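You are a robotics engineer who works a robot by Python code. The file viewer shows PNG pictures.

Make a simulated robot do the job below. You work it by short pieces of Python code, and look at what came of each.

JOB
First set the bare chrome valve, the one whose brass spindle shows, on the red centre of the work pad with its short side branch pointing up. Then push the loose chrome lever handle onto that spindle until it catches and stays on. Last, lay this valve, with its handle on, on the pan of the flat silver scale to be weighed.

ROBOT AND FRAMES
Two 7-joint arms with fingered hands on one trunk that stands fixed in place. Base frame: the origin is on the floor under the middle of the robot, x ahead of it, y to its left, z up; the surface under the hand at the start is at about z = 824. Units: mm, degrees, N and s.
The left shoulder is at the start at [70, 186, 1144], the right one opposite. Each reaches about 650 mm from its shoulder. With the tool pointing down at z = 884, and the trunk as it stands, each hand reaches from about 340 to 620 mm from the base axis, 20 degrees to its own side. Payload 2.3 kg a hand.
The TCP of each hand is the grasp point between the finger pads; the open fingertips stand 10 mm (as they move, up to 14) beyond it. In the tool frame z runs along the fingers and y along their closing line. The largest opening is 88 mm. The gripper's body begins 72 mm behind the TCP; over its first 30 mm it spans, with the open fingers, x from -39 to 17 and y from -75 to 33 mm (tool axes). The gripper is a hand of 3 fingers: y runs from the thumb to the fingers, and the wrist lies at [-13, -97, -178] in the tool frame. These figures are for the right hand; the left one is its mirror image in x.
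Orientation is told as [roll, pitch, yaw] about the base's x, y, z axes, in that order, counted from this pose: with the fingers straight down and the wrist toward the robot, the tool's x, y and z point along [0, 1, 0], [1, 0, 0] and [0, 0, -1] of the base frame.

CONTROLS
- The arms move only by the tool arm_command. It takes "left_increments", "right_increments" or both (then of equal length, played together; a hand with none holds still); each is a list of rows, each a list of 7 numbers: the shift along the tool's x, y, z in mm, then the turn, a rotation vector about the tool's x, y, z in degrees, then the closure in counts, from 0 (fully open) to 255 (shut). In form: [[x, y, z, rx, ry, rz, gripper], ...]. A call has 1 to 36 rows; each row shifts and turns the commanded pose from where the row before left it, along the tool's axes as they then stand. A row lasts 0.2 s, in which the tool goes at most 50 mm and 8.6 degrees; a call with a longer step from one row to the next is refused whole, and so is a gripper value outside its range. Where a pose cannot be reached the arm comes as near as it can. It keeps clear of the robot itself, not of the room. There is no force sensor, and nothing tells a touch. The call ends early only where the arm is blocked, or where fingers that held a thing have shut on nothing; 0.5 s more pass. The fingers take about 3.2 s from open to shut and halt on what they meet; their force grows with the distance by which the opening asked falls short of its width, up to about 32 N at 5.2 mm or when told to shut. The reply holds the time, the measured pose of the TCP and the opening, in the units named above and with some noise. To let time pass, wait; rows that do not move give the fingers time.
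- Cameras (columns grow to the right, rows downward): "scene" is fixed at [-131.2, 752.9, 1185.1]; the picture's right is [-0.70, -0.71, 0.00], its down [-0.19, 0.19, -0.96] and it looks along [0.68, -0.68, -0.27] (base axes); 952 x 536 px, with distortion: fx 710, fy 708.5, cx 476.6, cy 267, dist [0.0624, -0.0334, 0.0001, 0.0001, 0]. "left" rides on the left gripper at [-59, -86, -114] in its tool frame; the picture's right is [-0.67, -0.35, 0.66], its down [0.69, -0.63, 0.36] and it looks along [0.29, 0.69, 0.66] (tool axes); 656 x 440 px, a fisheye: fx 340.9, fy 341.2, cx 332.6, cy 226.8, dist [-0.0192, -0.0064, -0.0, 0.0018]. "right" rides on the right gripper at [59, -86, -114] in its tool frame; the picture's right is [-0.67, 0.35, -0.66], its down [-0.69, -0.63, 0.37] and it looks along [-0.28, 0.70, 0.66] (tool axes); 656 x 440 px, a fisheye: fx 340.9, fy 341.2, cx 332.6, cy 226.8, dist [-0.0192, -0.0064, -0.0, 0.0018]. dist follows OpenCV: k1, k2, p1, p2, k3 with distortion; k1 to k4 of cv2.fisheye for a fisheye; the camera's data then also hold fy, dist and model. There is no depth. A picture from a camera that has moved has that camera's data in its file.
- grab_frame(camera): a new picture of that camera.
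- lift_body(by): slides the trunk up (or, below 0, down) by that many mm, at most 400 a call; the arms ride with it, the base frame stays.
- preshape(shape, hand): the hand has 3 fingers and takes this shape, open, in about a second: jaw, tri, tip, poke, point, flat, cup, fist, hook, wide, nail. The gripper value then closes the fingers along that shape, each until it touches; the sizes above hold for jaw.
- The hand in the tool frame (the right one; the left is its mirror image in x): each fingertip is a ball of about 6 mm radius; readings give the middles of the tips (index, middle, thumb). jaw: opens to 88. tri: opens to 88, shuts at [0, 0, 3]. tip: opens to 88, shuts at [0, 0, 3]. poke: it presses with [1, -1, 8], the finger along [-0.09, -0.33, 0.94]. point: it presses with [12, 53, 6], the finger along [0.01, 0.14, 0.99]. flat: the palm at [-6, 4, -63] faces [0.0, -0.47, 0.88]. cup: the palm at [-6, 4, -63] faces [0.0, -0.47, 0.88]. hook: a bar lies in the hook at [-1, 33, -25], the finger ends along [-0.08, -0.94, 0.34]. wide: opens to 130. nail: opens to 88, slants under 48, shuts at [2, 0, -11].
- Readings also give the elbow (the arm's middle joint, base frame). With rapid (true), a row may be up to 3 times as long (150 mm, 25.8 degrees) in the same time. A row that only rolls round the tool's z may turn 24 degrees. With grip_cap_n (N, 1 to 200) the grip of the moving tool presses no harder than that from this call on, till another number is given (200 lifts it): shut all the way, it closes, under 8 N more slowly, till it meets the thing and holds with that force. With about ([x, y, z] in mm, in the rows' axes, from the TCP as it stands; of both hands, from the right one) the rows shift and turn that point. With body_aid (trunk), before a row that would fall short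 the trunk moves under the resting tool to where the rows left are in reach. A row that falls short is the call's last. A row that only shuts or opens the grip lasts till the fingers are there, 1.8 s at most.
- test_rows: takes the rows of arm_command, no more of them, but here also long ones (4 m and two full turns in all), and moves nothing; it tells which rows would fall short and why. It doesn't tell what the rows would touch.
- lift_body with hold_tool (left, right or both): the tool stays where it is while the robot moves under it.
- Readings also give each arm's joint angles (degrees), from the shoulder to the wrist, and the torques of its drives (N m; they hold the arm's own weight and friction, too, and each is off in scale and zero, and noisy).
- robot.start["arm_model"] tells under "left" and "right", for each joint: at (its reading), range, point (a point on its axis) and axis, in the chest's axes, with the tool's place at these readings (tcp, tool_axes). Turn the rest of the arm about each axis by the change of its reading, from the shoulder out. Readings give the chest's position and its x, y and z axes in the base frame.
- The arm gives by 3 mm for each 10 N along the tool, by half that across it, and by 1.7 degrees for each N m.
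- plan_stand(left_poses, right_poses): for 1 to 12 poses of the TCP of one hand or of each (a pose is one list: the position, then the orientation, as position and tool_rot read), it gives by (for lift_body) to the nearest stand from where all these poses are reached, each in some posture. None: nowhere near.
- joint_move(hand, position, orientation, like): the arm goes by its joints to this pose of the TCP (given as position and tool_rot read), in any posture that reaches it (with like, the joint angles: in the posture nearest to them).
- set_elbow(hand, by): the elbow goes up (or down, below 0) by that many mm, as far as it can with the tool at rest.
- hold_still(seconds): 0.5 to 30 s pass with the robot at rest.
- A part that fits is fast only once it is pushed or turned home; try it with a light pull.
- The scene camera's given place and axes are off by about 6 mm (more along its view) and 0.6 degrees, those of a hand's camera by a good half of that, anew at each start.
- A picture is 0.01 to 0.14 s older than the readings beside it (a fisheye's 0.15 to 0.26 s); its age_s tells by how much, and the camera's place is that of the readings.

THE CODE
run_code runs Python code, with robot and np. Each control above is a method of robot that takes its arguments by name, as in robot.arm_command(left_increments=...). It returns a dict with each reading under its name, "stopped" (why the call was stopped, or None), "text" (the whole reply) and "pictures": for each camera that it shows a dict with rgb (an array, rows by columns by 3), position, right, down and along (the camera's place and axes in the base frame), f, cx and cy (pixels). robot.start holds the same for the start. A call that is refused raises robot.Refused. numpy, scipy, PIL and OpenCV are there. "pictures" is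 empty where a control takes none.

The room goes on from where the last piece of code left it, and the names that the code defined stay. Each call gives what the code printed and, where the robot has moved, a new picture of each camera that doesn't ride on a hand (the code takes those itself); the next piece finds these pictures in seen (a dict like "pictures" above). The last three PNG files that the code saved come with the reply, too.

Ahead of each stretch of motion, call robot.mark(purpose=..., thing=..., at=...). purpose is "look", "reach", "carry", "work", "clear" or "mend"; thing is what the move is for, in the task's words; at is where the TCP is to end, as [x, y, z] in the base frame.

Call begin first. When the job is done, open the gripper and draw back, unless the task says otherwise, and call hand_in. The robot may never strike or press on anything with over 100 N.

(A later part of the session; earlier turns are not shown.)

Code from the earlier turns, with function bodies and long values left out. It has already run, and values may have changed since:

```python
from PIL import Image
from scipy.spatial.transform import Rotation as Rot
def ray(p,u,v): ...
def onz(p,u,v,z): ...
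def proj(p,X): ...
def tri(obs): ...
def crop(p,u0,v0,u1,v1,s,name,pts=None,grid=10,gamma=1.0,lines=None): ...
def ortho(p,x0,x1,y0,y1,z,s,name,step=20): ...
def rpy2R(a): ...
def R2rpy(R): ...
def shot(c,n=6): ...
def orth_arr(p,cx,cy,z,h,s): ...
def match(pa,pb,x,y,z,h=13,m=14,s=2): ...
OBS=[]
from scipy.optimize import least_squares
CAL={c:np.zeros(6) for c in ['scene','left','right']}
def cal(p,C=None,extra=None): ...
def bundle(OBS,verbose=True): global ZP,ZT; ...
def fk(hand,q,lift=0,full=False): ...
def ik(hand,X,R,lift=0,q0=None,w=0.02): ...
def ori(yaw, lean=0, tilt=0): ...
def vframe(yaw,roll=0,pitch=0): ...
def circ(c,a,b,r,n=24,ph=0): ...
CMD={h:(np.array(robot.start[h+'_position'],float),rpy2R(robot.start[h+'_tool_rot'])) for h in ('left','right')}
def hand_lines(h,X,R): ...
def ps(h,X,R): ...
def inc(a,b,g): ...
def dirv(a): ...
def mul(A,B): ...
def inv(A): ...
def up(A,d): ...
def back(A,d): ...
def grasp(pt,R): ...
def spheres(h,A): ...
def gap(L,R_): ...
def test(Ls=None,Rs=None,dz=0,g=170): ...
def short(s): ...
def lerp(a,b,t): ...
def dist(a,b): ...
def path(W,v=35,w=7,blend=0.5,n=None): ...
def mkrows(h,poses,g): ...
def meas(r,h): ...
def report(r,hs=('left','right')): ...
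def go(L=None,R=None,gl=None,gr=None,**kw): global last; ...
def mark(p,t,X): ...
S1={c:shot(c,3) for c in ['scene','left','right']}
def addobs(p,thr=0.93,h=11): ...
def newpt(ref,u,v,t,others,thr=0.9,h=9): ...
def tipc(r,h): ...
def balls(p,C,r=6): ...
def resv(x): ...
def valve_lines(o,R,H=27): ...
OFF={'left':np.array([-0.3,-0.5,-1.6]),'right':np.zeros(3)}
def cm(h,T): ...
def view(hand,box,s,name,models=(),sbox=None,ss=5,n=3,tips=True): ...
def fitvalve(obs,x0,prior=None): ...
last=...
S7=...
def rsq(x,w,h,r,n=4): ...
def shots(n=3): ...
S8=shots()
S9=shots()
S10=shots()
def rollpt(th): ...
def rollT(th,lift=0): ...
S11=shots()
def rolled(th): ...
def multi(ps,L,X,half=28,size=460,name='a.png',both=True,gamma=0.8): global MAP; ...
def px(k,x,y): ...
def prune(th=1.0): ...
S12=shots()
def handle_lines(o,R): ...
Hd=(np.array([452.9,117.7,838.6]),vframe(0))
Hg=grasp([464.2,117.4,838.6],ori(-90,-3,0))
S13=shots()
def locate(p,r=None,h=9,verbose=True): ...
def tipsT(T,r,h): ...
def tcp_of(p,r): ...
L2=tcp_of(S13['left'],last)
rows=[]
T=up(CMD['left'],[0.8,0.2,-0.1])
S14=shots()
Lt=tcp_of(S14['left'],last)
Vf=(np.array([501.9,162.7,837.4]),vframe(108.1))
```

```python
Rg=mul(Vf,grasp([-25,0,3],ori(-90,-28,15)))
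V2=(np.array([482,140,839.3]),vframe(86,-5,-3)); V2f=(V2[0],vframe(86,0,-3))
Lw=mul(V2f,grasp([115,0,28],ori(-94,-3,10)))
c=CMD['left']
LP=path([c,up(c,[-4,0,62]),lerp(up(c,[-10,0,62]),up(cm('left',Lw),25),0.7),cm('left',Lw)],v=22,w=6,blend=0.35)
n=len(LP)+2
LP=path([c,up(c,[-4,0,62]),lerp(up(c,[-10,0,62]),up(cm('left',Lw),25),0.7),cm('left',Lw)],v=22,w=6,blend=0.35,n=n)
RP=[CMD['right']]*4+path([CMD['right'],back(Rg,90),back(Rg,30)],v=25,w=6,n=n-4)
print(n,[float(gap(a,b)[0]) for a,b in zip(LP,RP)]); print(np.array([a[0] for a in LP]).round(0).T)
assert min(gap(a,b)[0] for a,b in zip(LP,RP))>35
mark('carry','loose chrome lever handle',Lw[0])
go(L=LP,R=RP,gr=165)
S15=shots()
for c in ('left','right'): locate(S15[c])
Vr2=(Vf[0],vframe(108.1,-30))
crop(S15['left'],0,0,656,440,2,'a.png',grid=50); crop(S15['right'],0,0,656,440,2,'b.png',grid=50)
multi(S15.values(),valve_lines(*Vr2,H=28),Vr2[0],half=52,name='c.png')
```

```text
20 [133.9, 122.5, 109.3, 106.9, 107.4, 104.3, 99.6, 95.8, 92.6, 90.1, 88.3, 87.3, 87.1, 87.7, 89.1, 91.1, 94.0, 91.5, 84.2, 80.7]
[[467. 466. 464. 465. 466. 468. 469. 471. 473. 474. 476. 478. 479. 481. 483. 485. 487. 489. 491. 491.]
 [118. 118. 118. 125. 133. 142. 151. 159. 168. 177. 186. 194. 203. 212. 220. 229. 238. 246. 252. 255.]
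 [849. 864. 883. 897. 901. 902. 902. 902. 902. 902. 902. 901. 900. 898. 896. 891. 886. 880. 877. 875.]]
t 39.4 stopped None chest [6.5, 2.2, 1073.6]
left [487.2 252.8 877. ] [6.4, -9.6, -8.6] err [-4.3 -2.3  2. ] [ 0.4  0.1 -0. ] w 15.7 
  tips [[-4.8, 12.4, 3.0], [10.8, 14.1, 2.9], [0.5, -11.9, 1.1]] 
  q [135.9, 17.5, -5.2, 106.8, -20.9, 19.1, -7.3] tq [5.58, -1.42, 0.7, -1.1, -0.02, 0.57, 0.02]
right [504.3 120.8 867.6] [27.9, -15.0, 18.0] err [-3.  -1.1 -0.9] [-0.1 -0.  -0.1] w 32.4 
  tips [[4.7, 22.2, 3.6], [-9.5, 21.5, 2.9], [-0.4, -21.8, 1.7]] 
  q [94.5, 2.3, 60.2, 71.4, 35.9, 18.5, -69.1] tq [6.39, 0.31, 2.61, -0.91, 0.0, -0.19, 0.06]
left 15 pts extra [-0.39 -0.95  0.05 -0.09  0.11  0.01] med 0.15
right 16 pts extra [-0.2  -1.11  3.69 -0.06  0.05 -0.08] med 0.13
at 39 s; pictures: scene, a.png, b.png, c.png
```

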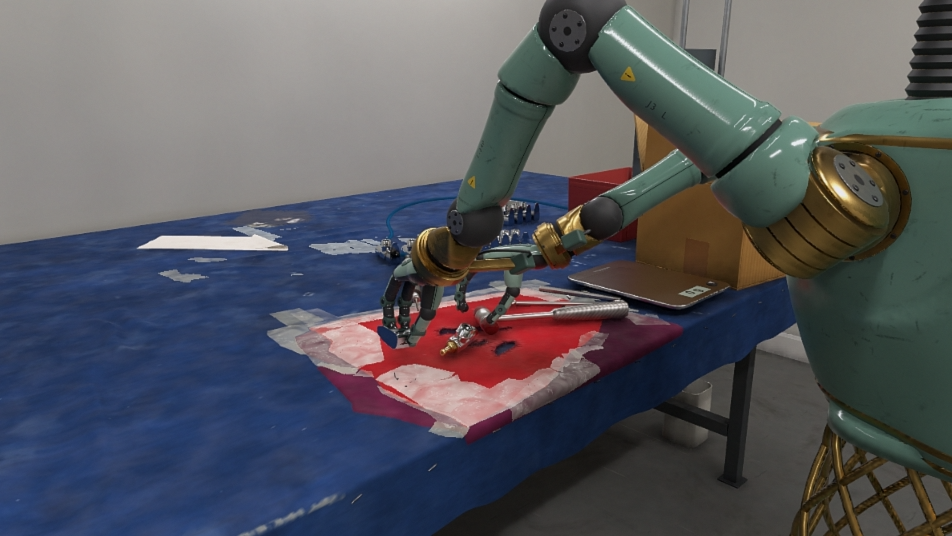

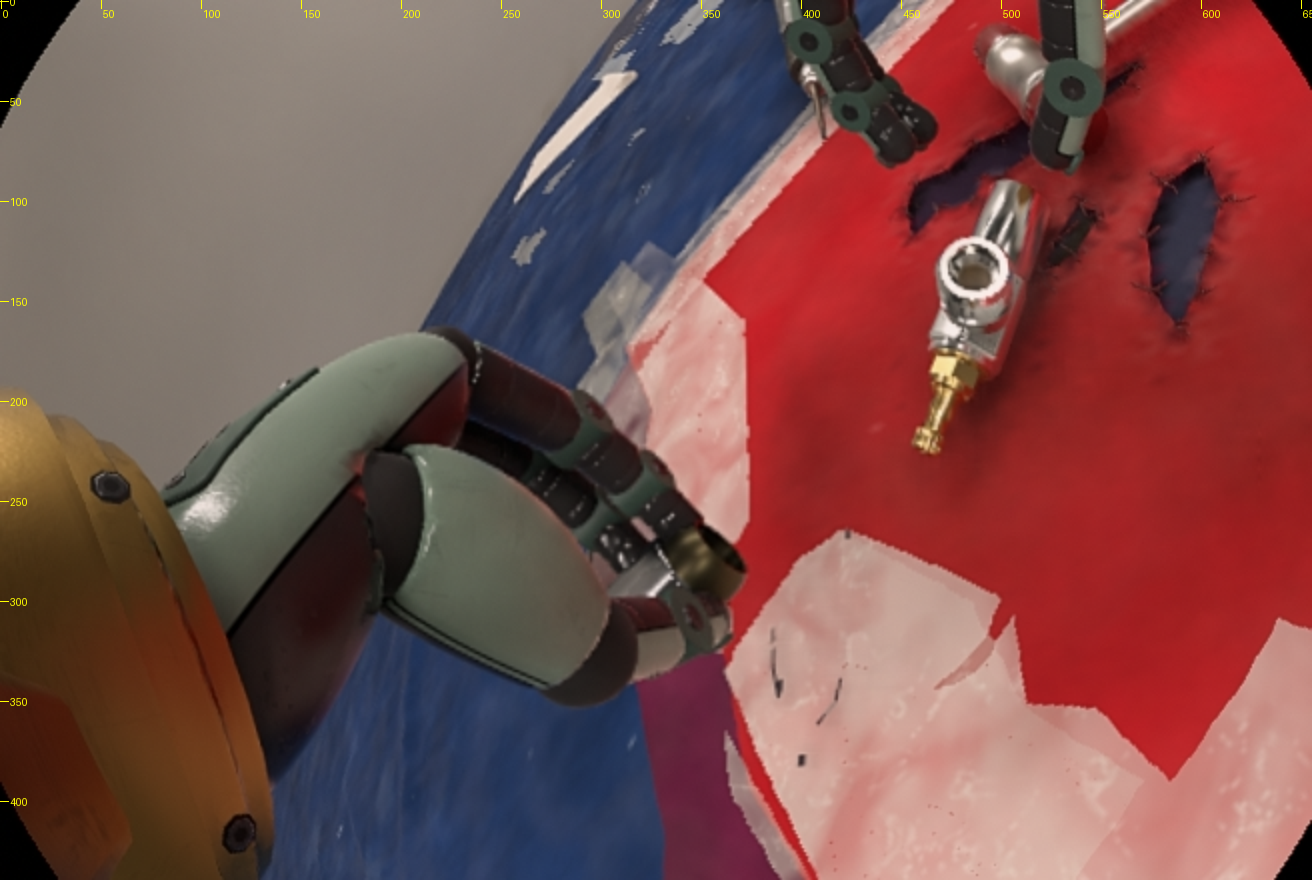

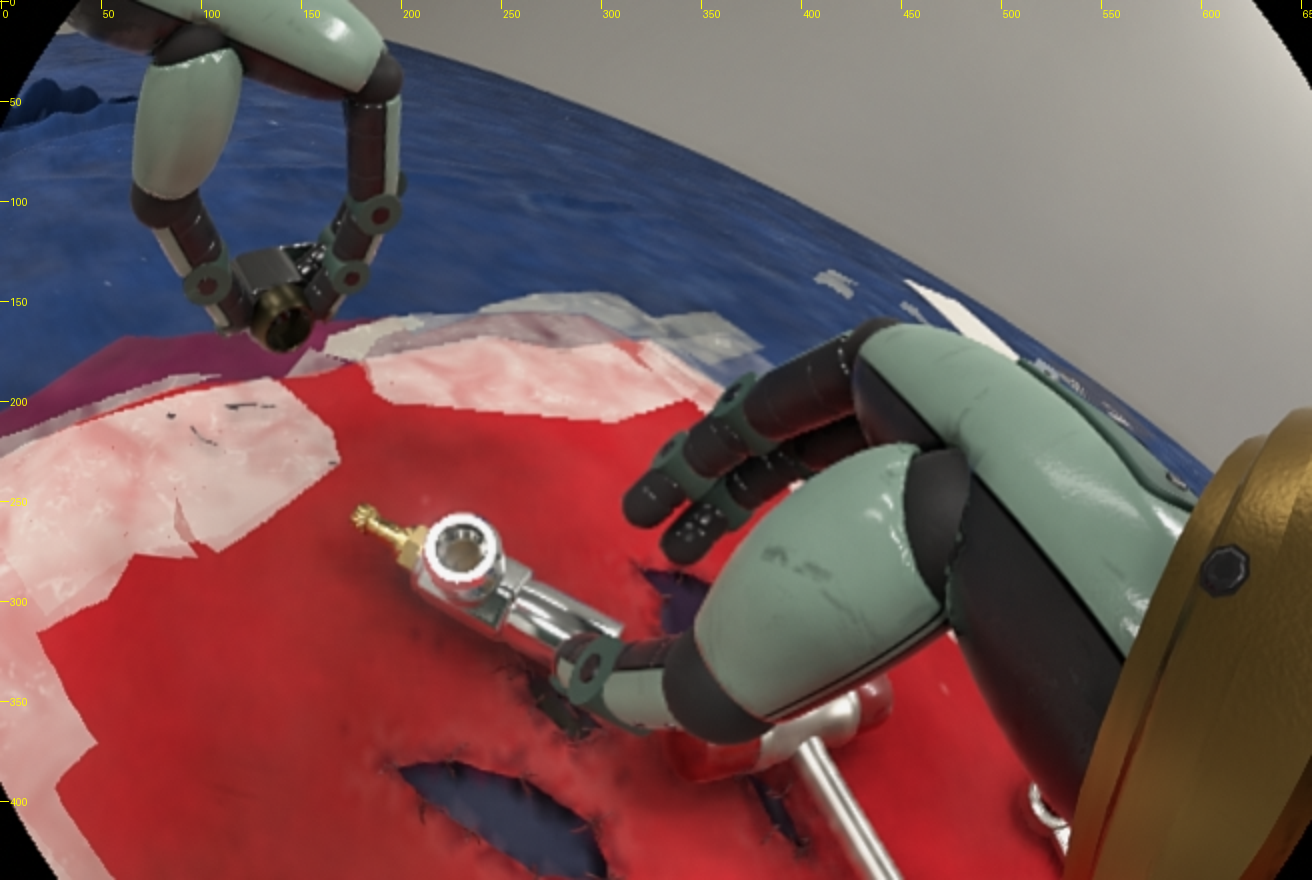

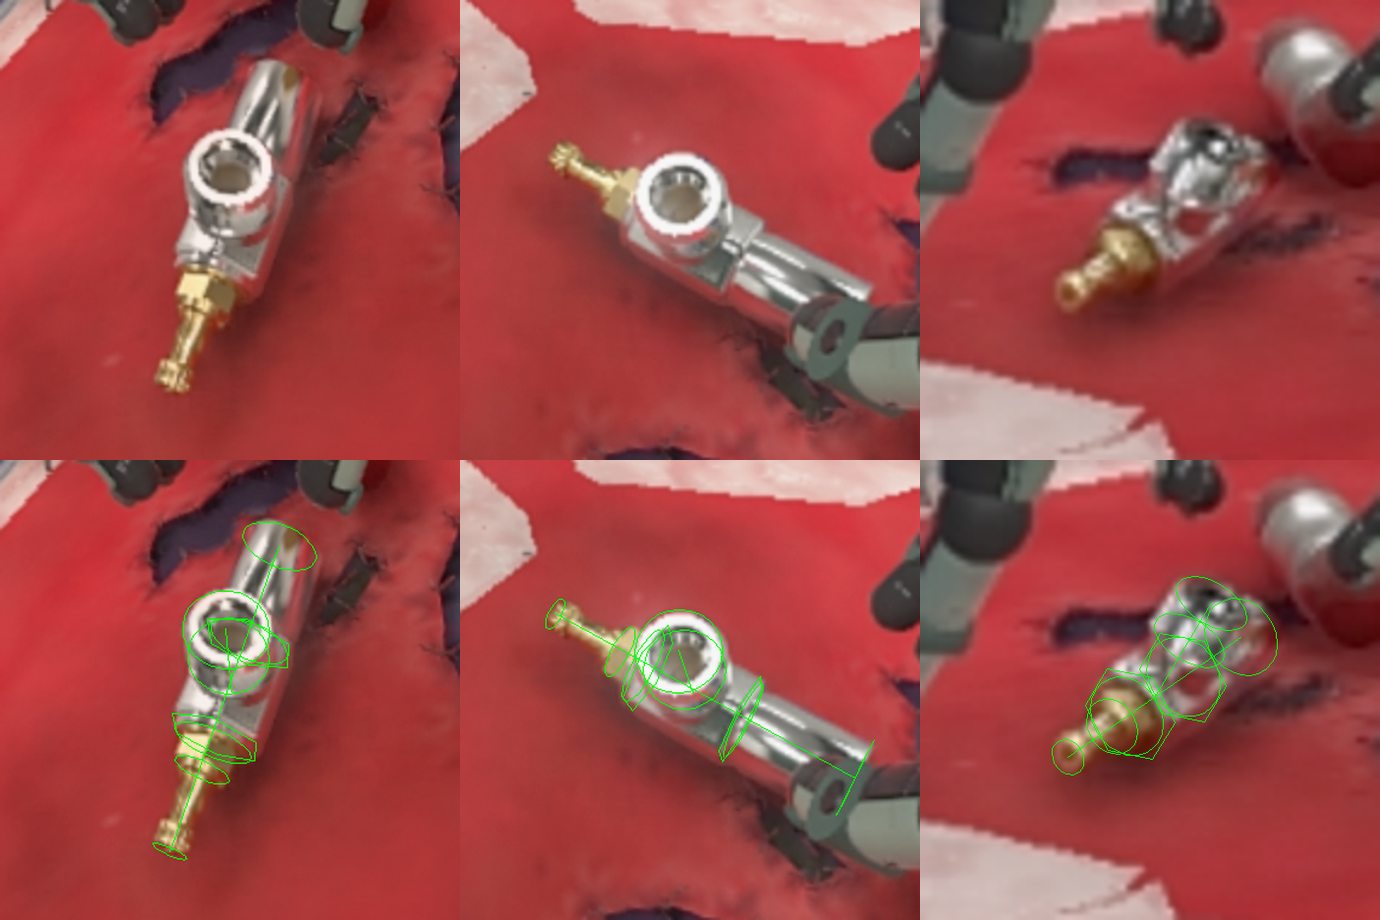

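```python
import inspect
def bundle(OBS,verbose=True):
    global ZT,ZP
    pics=[]
    for t,X,ob in OBS:
        for p,u,v in ob:
            if not any(p is q for q in pics): pics.append(p)
    idx=[[] for _ in pics]; uv=[[] for _ in pics]
    for i,(t,X,ob) in enumerate(OBS):
        for p,u,v in ob:
            j=[k for k,q in enumerate(pics) if q is p][0]; idx[j].append(i); uv[j].append((u,v))
    T=np.array([o[0] for o in OBS]); n=len(pics)
    def res(x):
        C={c:x[6*i:6*i+6] for i,c in enumerate(['scene','left','right'])}
        zt,zp=x[18:20]; E=x[20:20+6*n].reshape(n,6); X=x[20+6*n:].reshape(-1,3)
        r=[C['scene']/[3,3,6,.35,.35,.35],C['left']/[2,2,3,.2,.2,.2],C['right']/[2,2,3,.2,.2,.2],[(zt-824)/2],(E/[1,1,1,.12,.12,.12]).ravel()]
        r+=[E[j]*100 for j,p in enumerate(pics) if p['cam']=='scene']
        r.append(np.where(T==2,0,(X[:,2]-np.where(T==1,zp,zt))/0.4))
        for j,p in enumerate(pics): r.append(((proj(cal(p,C,E[j]),X[idx[j]])-uv[j])/0.25).ravel())
        return np.concatenate(r)
    x0=np.concatenate([CAL['scene'],CAL['left'],CAL['right'],[ZT,ZP],np.zeros(6*n),np.array([o[1] for o in OBS]).ravel()])
    x=least_squares(res,x0,loss='soft_l1',f_scale=2).x
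    for i,c in enumerate(['scene','left','right']): CAL[c]=x[6*i:6*i+6]
    ZT,ZP=x[18:20]; E=x[20:20+6*n].reshape(n,6); X=x[20+6*n:].reshape(-1,3)
    for j,p in enumerate(pics): p['extra']=E[j]
    for i in range(len(OBS)): OBS[i]=(OBS[i][0],X[i],OBS[i][2])
    if verbose:
        print({c:CAL[c].round(2) for c in CAL},ZT,ZP)
        for j,p in enumerate(pics): print(p['cam'],len(idx[j]),'rms',np.sqrt(np.mean((proj(cal(p),X[idx[j]])-uv[j])**2)).round(2),E[j].round(2))
addobs(S15['left'],h=9);addobs(S15['right'],h=9)
for u,v in ((590,160),(600,82),(455,114),(424,266),(400,380),(389,346),(468,343),(540,104),(575,115),(608,100)):
    print(newpt(S15['left'],u,v,1,[S15['right'],S1['left'],S7['left'],S12['left']] if u<500 else [S15['right']],0.94,h=7),end=' ')
bundle(OBS,False);prune();bundle(OBS)
def tipview(S,h,name='a.png',half=40):
    T=tcp_of(S[h],last); C=tipsT(T,last,h); ims=[]
    for c in S:
        p=cal(S[c]); u,v=proj(p,T[0])[0].astype(int); k=int(half*p['f']/np.linalg.norm(p['position']-T[0])); u=max(u,k);v=max(v,k)
        ims.append(np.array(crop(p,u-k,v-k,u+k,v+k,5,name,lines=balls(p,C),gamma=.7,grid=0).resize((460,460),Image.LANCZOS)))
    Image.fromarray(np.hstack(ims)).save(name); return T
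Rt=tipview(S15,'right'); print(Rt[0],CMD['right'][0])
Vr2=fitvalve([px('top',230,171),px('top',680,192),px('tip',170,388),px('tip',558,154),px('tip',1070,293)],[502,162,837.3,108,-30,0])
```

```text
(array([453., 135., 828.]), 2) (array([470.,  88., 828.]), 1) (array([561., 140., 828.]), 3) (array([503., 230., 828.]), 3) (array([463., 280., 828.]), 3) (array([485., 275., 828.]), 3) (array([449., 239., 828.]), 2) (array([500., 115., 828.]), 1) (array([475., 115., 828.]), 2) (array([460.,  99., 828.]), 1) {'scene': array([-0.8 , -0.11,  8.28, -0.18, -0.04, -0.2 ]), 'left': array([ 0.98, -0.92, -2.12, -0.04,  0.08, -0.16]), 'right': array([ 0.04, -1.46,  3.53, -0.03,  0.1 , -0.08])} 822.3417870364647 826.5473869729121
left 33 rms 0.17 [-0.03 -0.22  0.2  -0.04 -0.06  0.02]
right 25 rms 0.12 [-0.28  0.02 -0.24 -0.    0.03 -0.  ]
scene 31 rms 0.19 [-0. -0.  0. -0. -0. -0.]
left 31 rms 0.17 [ 0.8   1.02 -0.08 -0.03  0.01  0.01]
right 18 rms 0.15 [ 0.91  0.32 -0.87 -0.05  0.01  0.14]
right 14 rms 0.12 [ 0.34  0.57 -0.54  0.03  0.01 -0.11]
right 14 rms 0.1 [-0.53 -0.58  0.24  0.01 -0.03  0.01]
right 13 rms 0.14 [-0.18 -0.08  0.01  0.05 -0.05  0.03]
left 20 rms 0.2 [-0.53 -0.8  -0.43 -0.12  0.15 -0.02]
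right 20 rms 0.21 [-0.18 -0.62  2.9  -0.06  0.06 -0.09]
left 8 rms 0.07 [0.71 0.17 0.32 0.09 0.03 0.06]
left 10 rms 0.18 [ 0.76  0.07 -0.11  0.11 -0.09 -0.09]
left 8 rms 0.12 [-0.63 -0.41  0.39  0.11 -0.01  0.04]
left 6 rms 0.09 [-0.8  -0.01 -0.53 -0.12  0.03 -0.08]
[508.55750218 121.75063712 867.16795396] [507.31197866 121.8682851  868.54444215]
valve [501.72 162.27 836.24 107.7  -30.61  -0.21] [-0.5 -0.7 -0.4  0.5 -0.2  0.3  0.1  0.1 -0.3  0.3]
at 39 s; pictures: a.png
```

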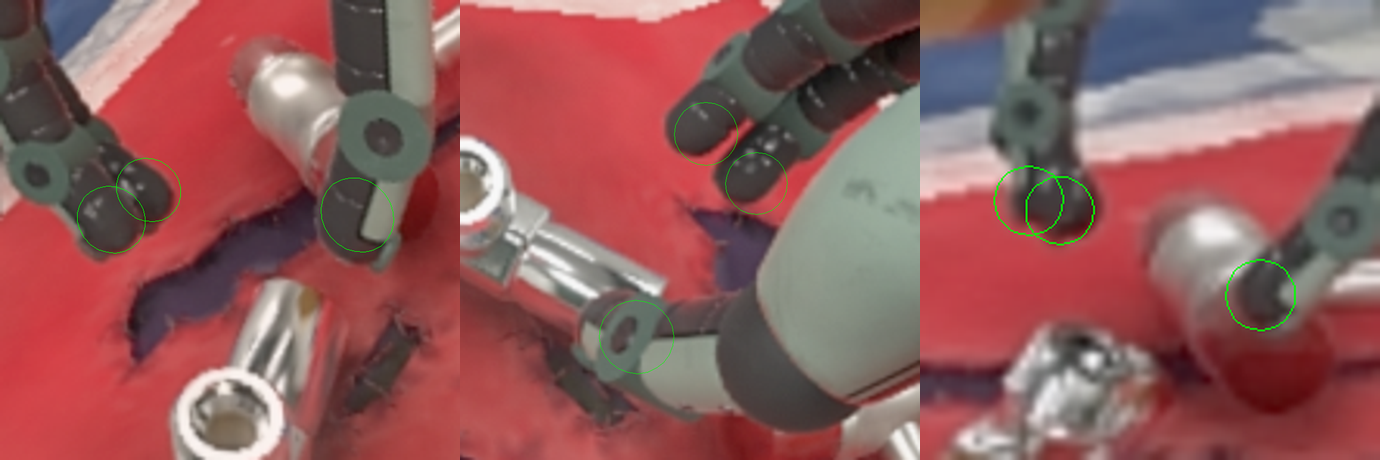

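```python
Vf=(Vr2[0],vframe(107.7))
Rg=mul(Vf,grasp([-26,0,2.7],ori(-90,-28,15)))
OFF['right']=np.array([0.6,-0.2,-1.3])
mark('reach','bare chrome valve',Rg[0])
go(R=path([CMD['right'],cm('right',Rg)],v=9)+[cm('right',Rg)],gr=[176]*7)
S16=shots()
for c in ('left','right'): locate(S16[c])
Rt=tipview(S16,'right'); print(Rt[0],Rg[0]); print(((tipsT(Rt,last,'right')-Vf[0])@Vf[1]).round(1))
multi(S16.values(),valve_lines(*Vr2,H=28),Vr2[0],half=52,name='c.png')
```

```text
t 41.1 stopped None chest [6.6, 2.4, 1073.6]
right [506.3 135.5 843.7] [27.9, -14.9, 17.7] err [-2.5 -0.6  0.9] [-0.1  0.1 -0. ] w 26.6 
  tips [[4.7, 19.0, 2.6], [-8.8, 18.7, 3.2], [0.0, -20.3, 2.9]] 
  q [88.7, -2.1, 60.6, 63.8, 33.0, 17.6, -68.6] tq [6.77, -0.11, 2.4, -0.6, -0.06, -0.03, 0.06]
left 19 pts extra [-0.43 -0.57 -0.48 -0.07  0.13 -0.01] med 0.11
right 21 pts extra [-0.76  0.12  1.34 -0.11  0.02  0.03] med 0.18
[508.96937129 134.2931745  841.74021417] [509.39990752 135.94922271 841.50343022]
[[-23.5 -16.8  10.3]
 [-35.2 -18.2   3.6]
 [-27.5  20.6  -2.2]]
at 41 s; pictures: scene, a.png, c.png
```

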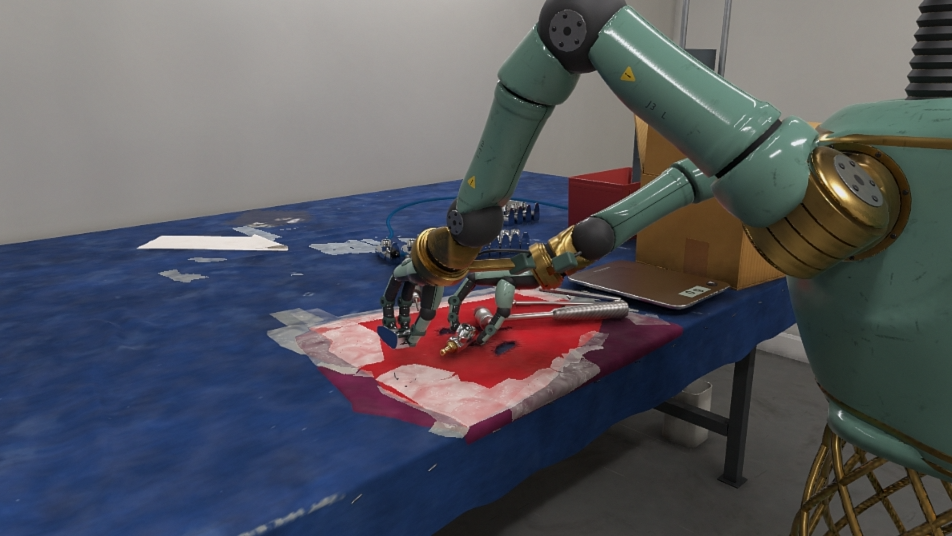

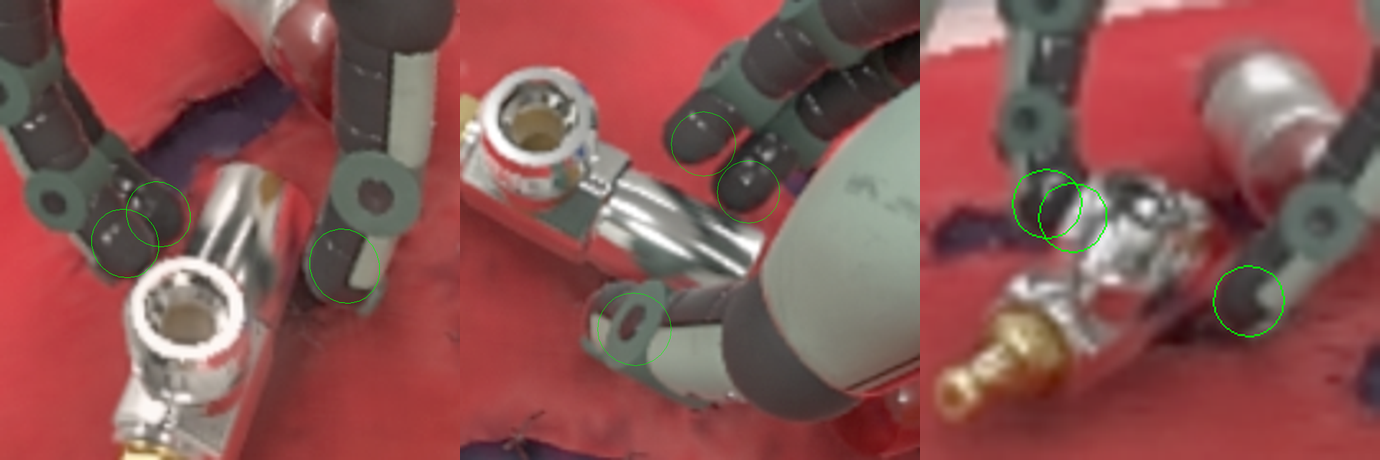

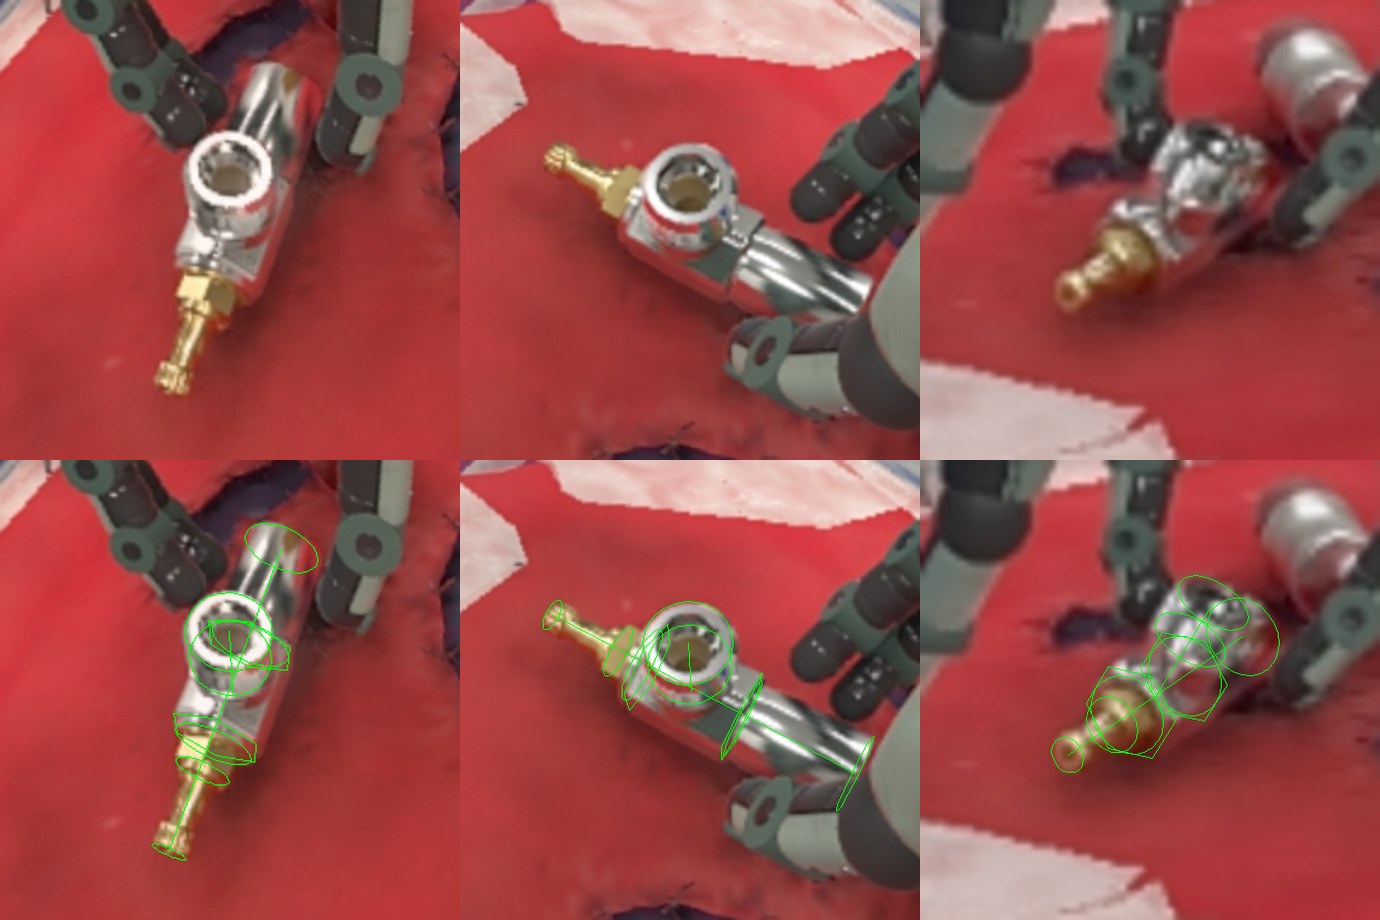

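```python
s_,n_=Vf[1][:,0],Vf[1][:,1]
T=up(CMD['right'],2.3*s_-0.9*n_+[0,0,-1.2])
go(R=[T]*8,gr=[176,190,200,255,255,255,255,255],grip_cap_n=30)
S17=shots()
for c in ('left','right'): locate(S17[c])
Rt=tcp_of(S17['right'],last); print(Rt[0]); print(((tipsT(Rt,last,'right')-Vf[0])@Vf[1]).round(1))
multi(S17.values(),valve_lines(*Vr2,H=28),Vr2[0],half=52,name='c.png')
```

```text
t 43.0 stopped None chest [3.8, 2.0, 1074.0]
right [507.1 137.9 843.5] [28.1, -15.2, 17.7] err [-1.9 -0.7  1.9] [ 0.2 -0.2  0. ] w 12.5 
  tips [[5.3, 10.2, 1.8], [-9.1, 14.1, 3.2], [1.4, -6.8, -0.2]] 
  q [88.8, -3.0, 60.1, 62.4, 33.8, 16.9, -68.7] tq [3.56, 0.91, 0.11, -0.58, 0.05, 0.37, -0.19]
left 19 pts extra [-0.25 -0.18  0.6  -0.08  0.03  0.11] med 0.12
right 21 pts extra [-1.1  -0.31  2.19 -0.01  0.07 -0.04] med 0.13
[508.87421232 137.3797485  843.97099476]
[[-20.4  -8.9  11.3]
 [-32.4 -14.7   4.6]
 [-24.7   7.5   6.7]]
at 43 s; pictures: scene, c.png
```

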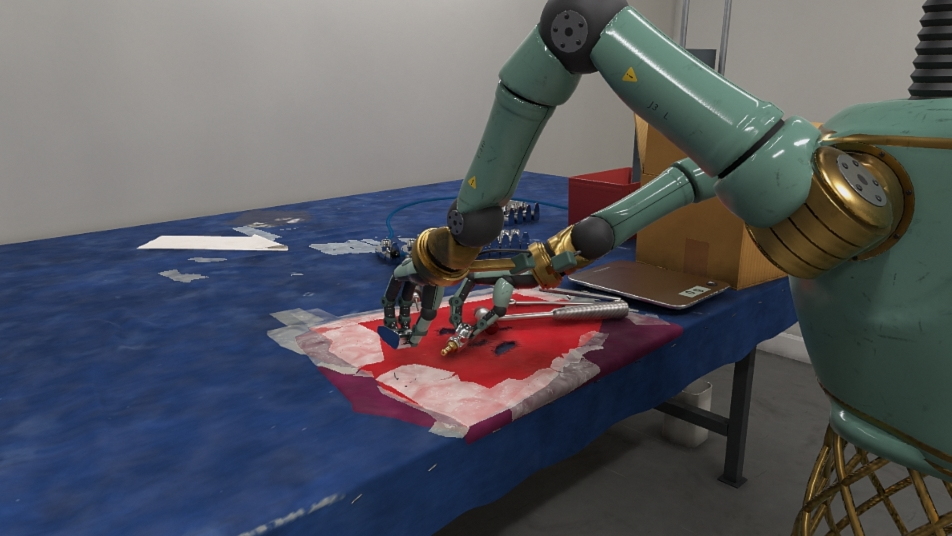

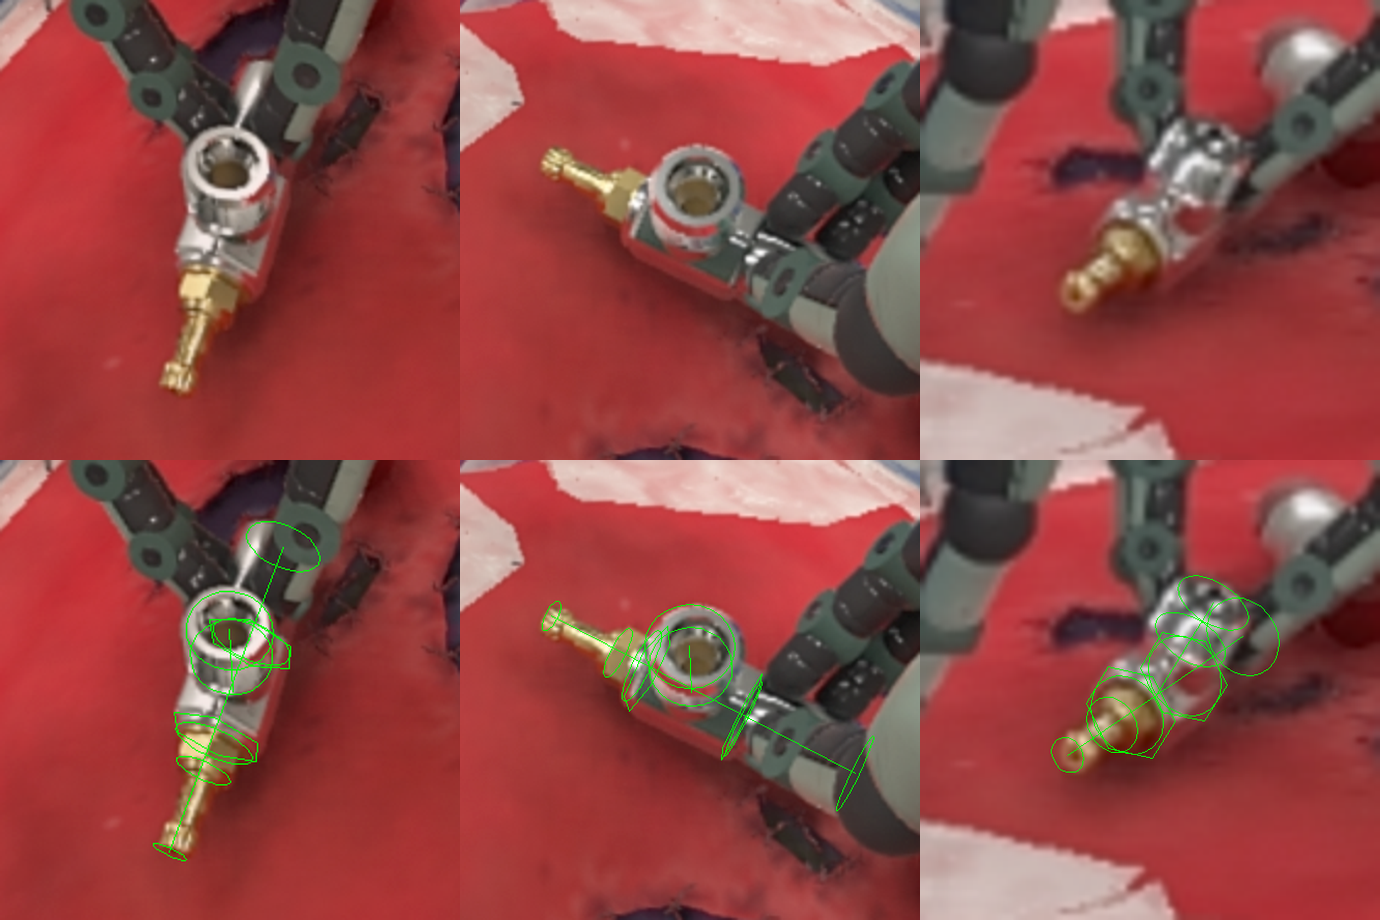

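```python
V2f=(np.array([482,140,838.]),vframe(86,0,-2))
for xg in (-9,-24):
  for lean in (-28,-35,-42):
    print(xg,lean,[((tr,tl),float(gap(mul(V2f,grasp([22,0,0],ori(-92,-3,tl))),mul(V2f,grasp([xg,0,1],ori(-90,lean,tr))))[0])) for tr,tl in ((0,10),(0,20),(-6,14),(-6,20),(-10,20),(-10,28),(20,-5),(30,-5))])
multi([S17['left'],S17['right']],[],Rt[0],half=38,size=680,name='a.png',both=False,gamma=0.6)
Lt=tcp_of(S17['left'],last)
multi(S17.values(),[],Lt[0],half=36,size=460,name='b.png',both=False,gamma=0.6)
```

```text
-9 -28 [((0, 10), -5.5), ((0, 20), 4.0), ((-6, 14), 3.6), ((-6, 20), 14.4), ((-10, 20), 17.6), ((-10, 28), 21.0), ((20, -5), 6.5), ((30, -5), 16.5)]
-9 -35 [((0, 10), 5.8), ((0, 20), 17.3), ((-6, 14), 17.0), ((-6, 20), 19.1), ((-10, 20), 20.4), ((-10, 28), 23.6), ((20, -5), 18.0), ((30, -5), 19.1)]
-9 -42 [((0, 10), 1.0), ((0, 20), 20.3), ((-6, 14), 20.2), ((-6, 20), 22.0), ((-10, 20), 23.2), ((-10, 28), 26.3), ((20, -5), 20.8), ((30, -5), 21.6)]
-24 -28 [((0, 10), 7.3), ((0, 20), 16.4), ((-6, 14), 16.0), ((-6, 20), 25.2), ((-10, 20), 30.7), ((-10, 28), 33.3), ((20, -5), 16.1), ((30, -5), 28.5)]
-24 -35 [((0, 10), 3.9), ((0, 20), 30.5), ((-6, 14), 30.5), ((-6, 20), 32.7), ((-10, 20), 33.7), ((-10, 28), 36.1), ((20, -5), 20.5), ((30, -5), 32.0)]
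-24 -42 [((0, 10), 5.1), ((0, 20), 30.2), ((-6, 14), 30.3), ((-6, 20), 35.7), ((-10, 20), 36.6), ((-10, 28), 39.0), ((20, -5), 23.8), ((30, -5), 34.7)]
at 43 s; pictures: a.png, b.png
```

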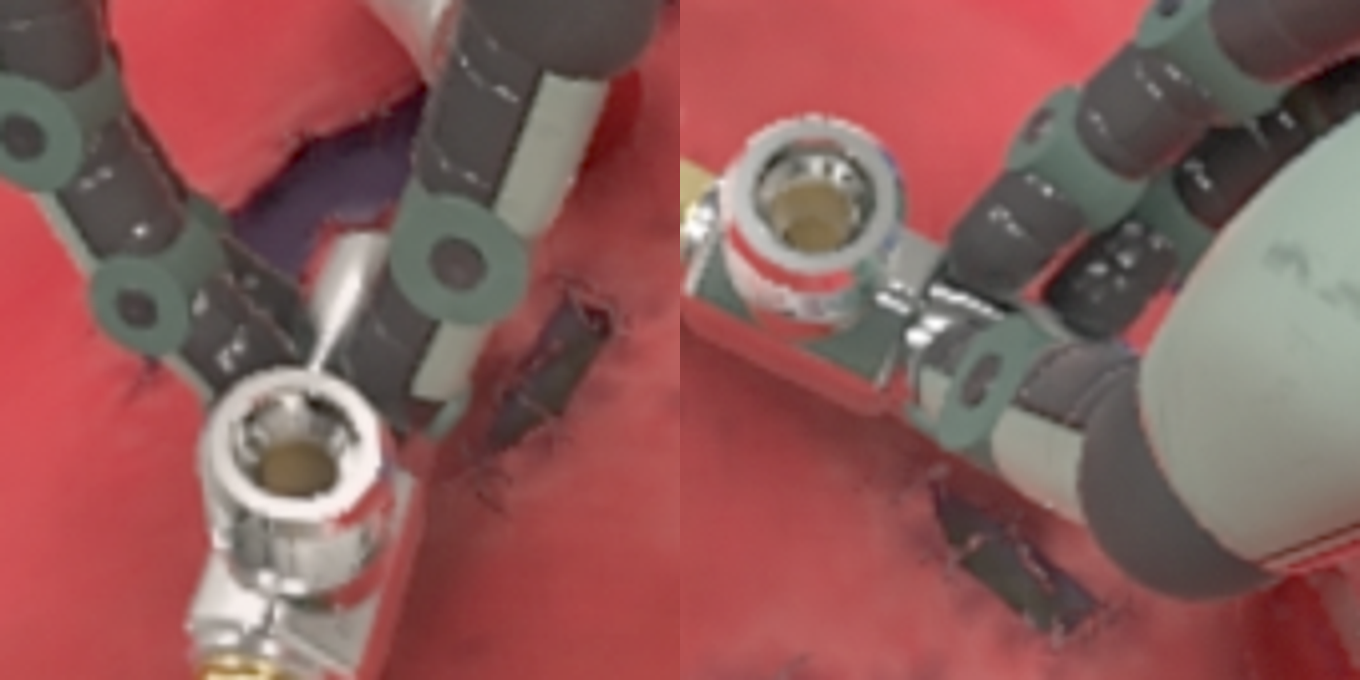

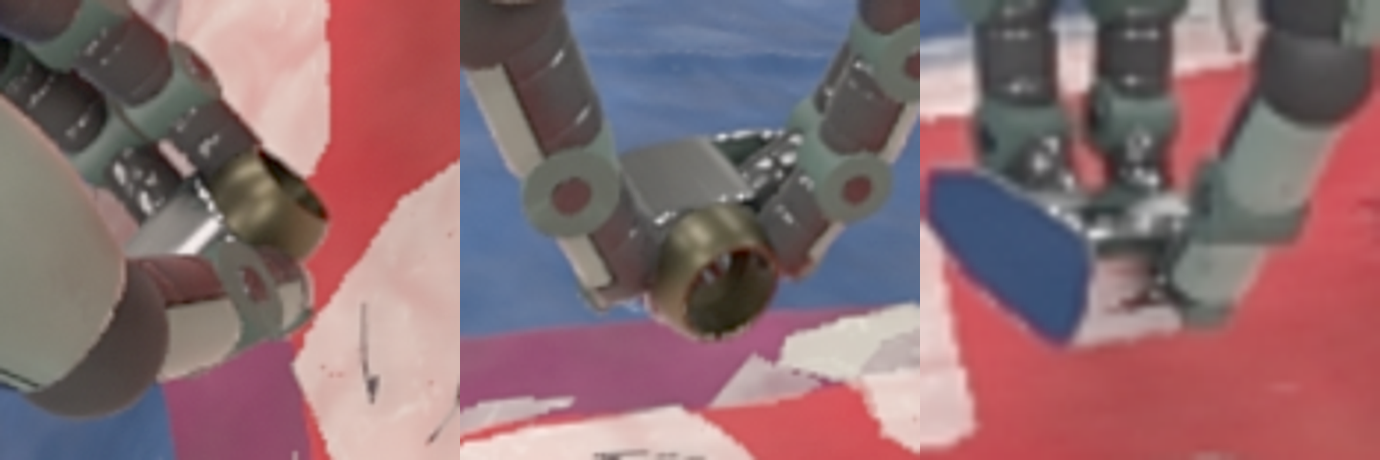

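```python
Vf=(np.array([501.9,162.4,836.2]),vframe(108.8))
s_,n_=Vf[1][:,0],Vf[1][:,1]
OFF['right']=np.array([0.2,-1.8,-1.0])
Rg=mul(Vf,grasp([-9,-0.5,2.6],ori(-90,-33,15)))
mark('mend','bare chrome valve',Rg[0])
c=CMD['right']; c1=up(c,1.0)
pp=[c,c1]+path([c1,cm('right',Rg)],v=7,w=3)
go(R=pp,gr=[195,168]+[168]*(len(pp)-2))
S18=shots()
for c in ('left','right'): locate(S18[c])
Rt=tipview(S18,'right'); print(Rt[0],Rg[0]); print(((tipsT(Rt,last,'right')-Vf[0])@Vf[1]).round(1))
Vr2=(Vf[0],vframe(108.8,-30))
multi(S18.values(),valve_lines(*Vr2,H=28),Vr2[0],half=52,name='c.png')
```

```text
t 45.3 stopped None chest [6.1, 2.8, 1074.2]
right [503.7 154.4 842.3] [33.1, -14.9, 18.9] err [-1.3  0.3  0.1] [0.1 0.1 0.1] w 30.9 
  tips [[5.3, 21.9, 2.9], [-9.7, 20.6, 3.6], [0.2, -22.2, 2.1]] 
  q [85.2, -4.3, 62.1, 57.4, 32.7, 10.9, -68.8] tq [6.28, 0.67, 2.68, -0.56, -0.08, -0.06, 0.06]
left 20 pts extra [-0.37 -0.51 -0.31 -0.28  0.02 -0.07] med 0.12
right 16 pts extra [-0.39 -1.65  1.43 -0.11 -0.12 -0.11] med 0.11
[505.31448618 154.20603688 840.43473427] [505.18382113 152.28468633 841.23028068]
[[ -2.7 -21.6  10.3]
 [-14.9 -22.7   1.5]
 [ -7.6  20.5  -3. ]]
at 45 s; pictures: scene, a.png, c.png
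```

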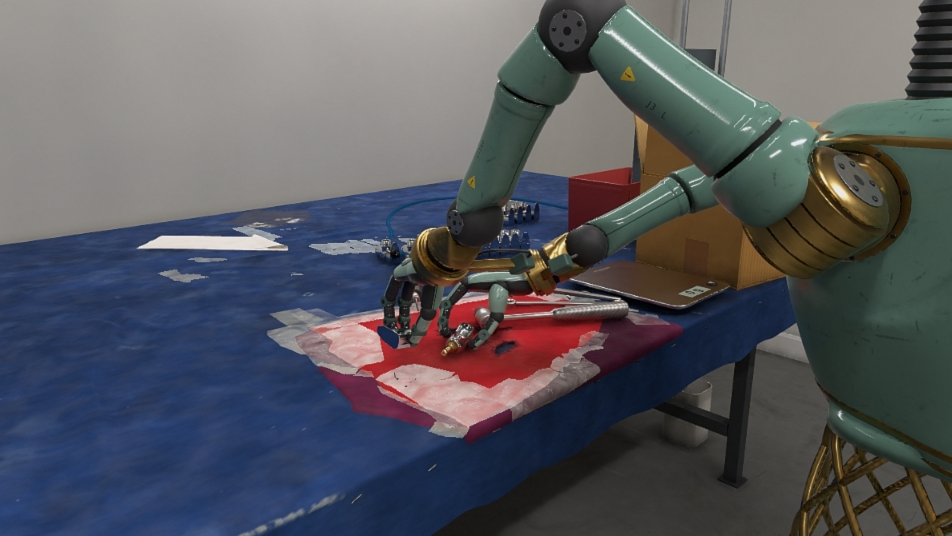

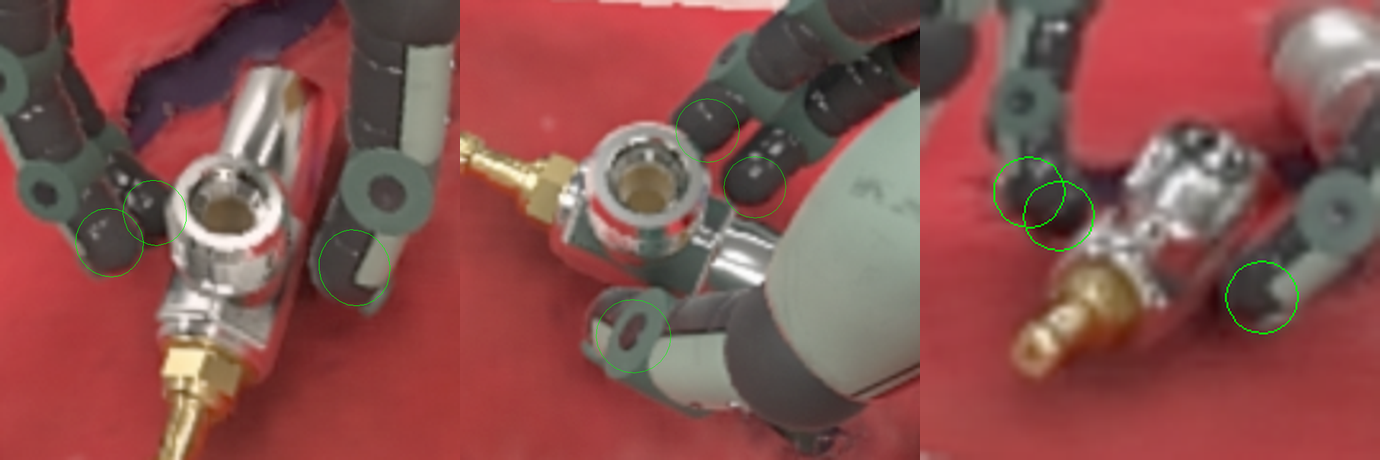

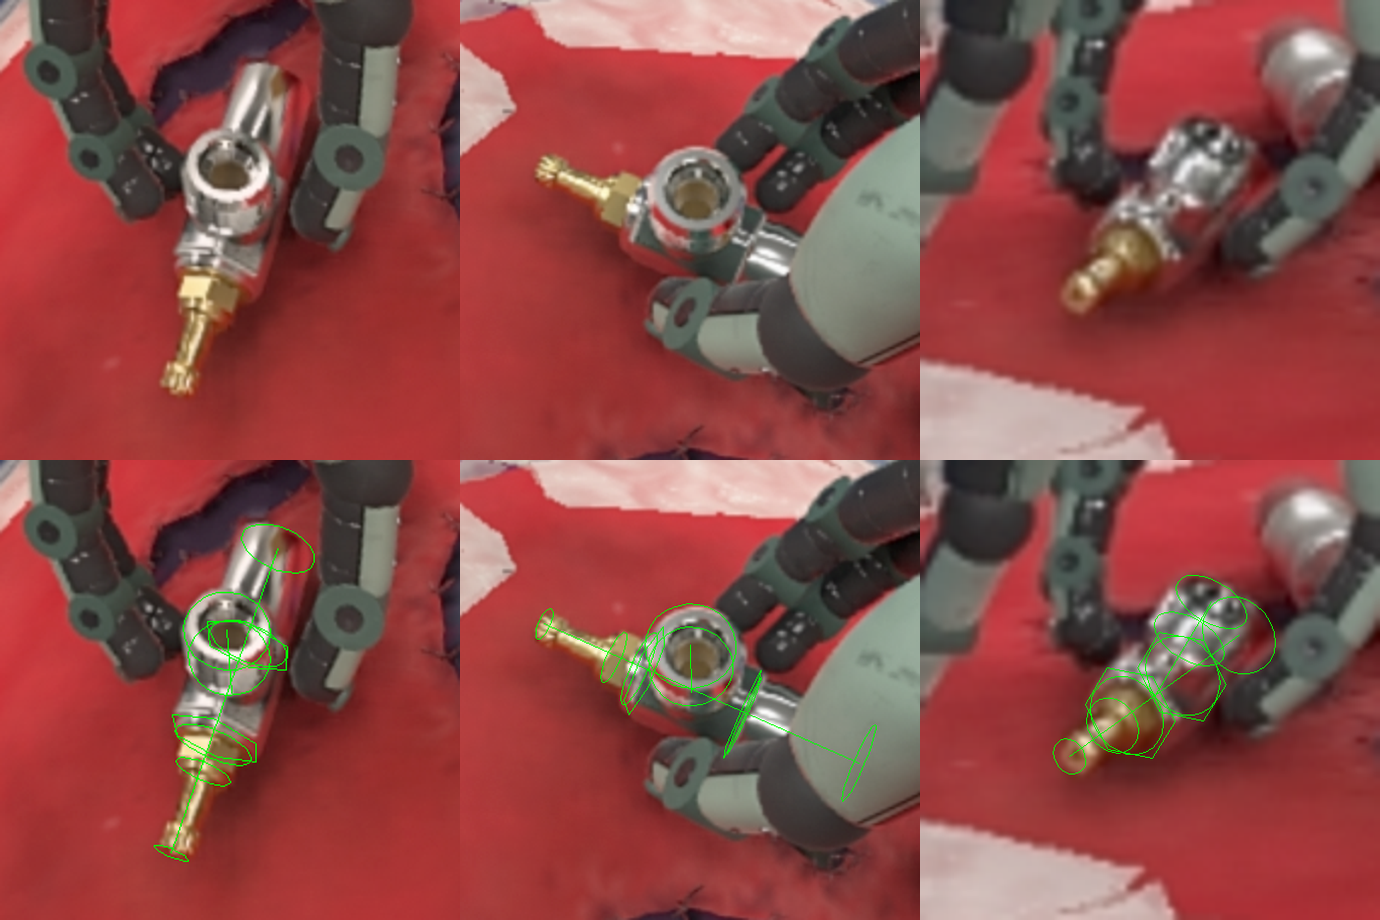

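```python
c=CMD['right']; T=up(c,-1.2*s_+0.8*n_+[0,0,-2.5])
go(R=[lerp(c,T,.6)]+[T]*7,gr=[180,192,255,255,255,255,255,255],grip_cap_n=12)
S19=shots()
for c in ('left','right'): locate(S19[c])
Rt=tipview(S19,'right'); print(Rt[0]); print(((tipsT(Rt,last,'right')-Vf[0])@Vf[1]).round(1))
multi(S19.values(),valve_lines(*Vr2,H=28),Vr2[0],half=52,name='c.png')
```

```text
t 47.3 stopped None chest [6.5, 2.1, 1073.2]
right [503.7 151.  840.4] [33.1, -15.0, 18.7] err [-0.9 -1.7  0.7] [ 0.1  0.  -0.1] w 18.2 
  tips [[5.5, 13.9, 3.4], [-8.5, 15.2, 2.4], [-0.4, -12.3, 1.9]] 
  q [84.8, -3.7, 62.7, 58.0, 31.8, 11.2, -68.9] tq [5.87, -0.42, 1.87, -0.11, 0.02, -0.23, 0.0]
left 19 pts extra [-0.56 -0.52 -0.47 -0.24  0.05 -0.07] med 0.08
right 16 pts extra [-0.73  0.52  1.07 -0.01  0.02 -0.02] med 0.07
[505.67865067 151.05273393 839.533867  ]
[[ -5.5 -13.3   7.1]
 [-17.8 -16.3   0.8]
 [-11.2  11.5  -1.6]]
at 47 s; pictures: scene, a.png, c.png
```

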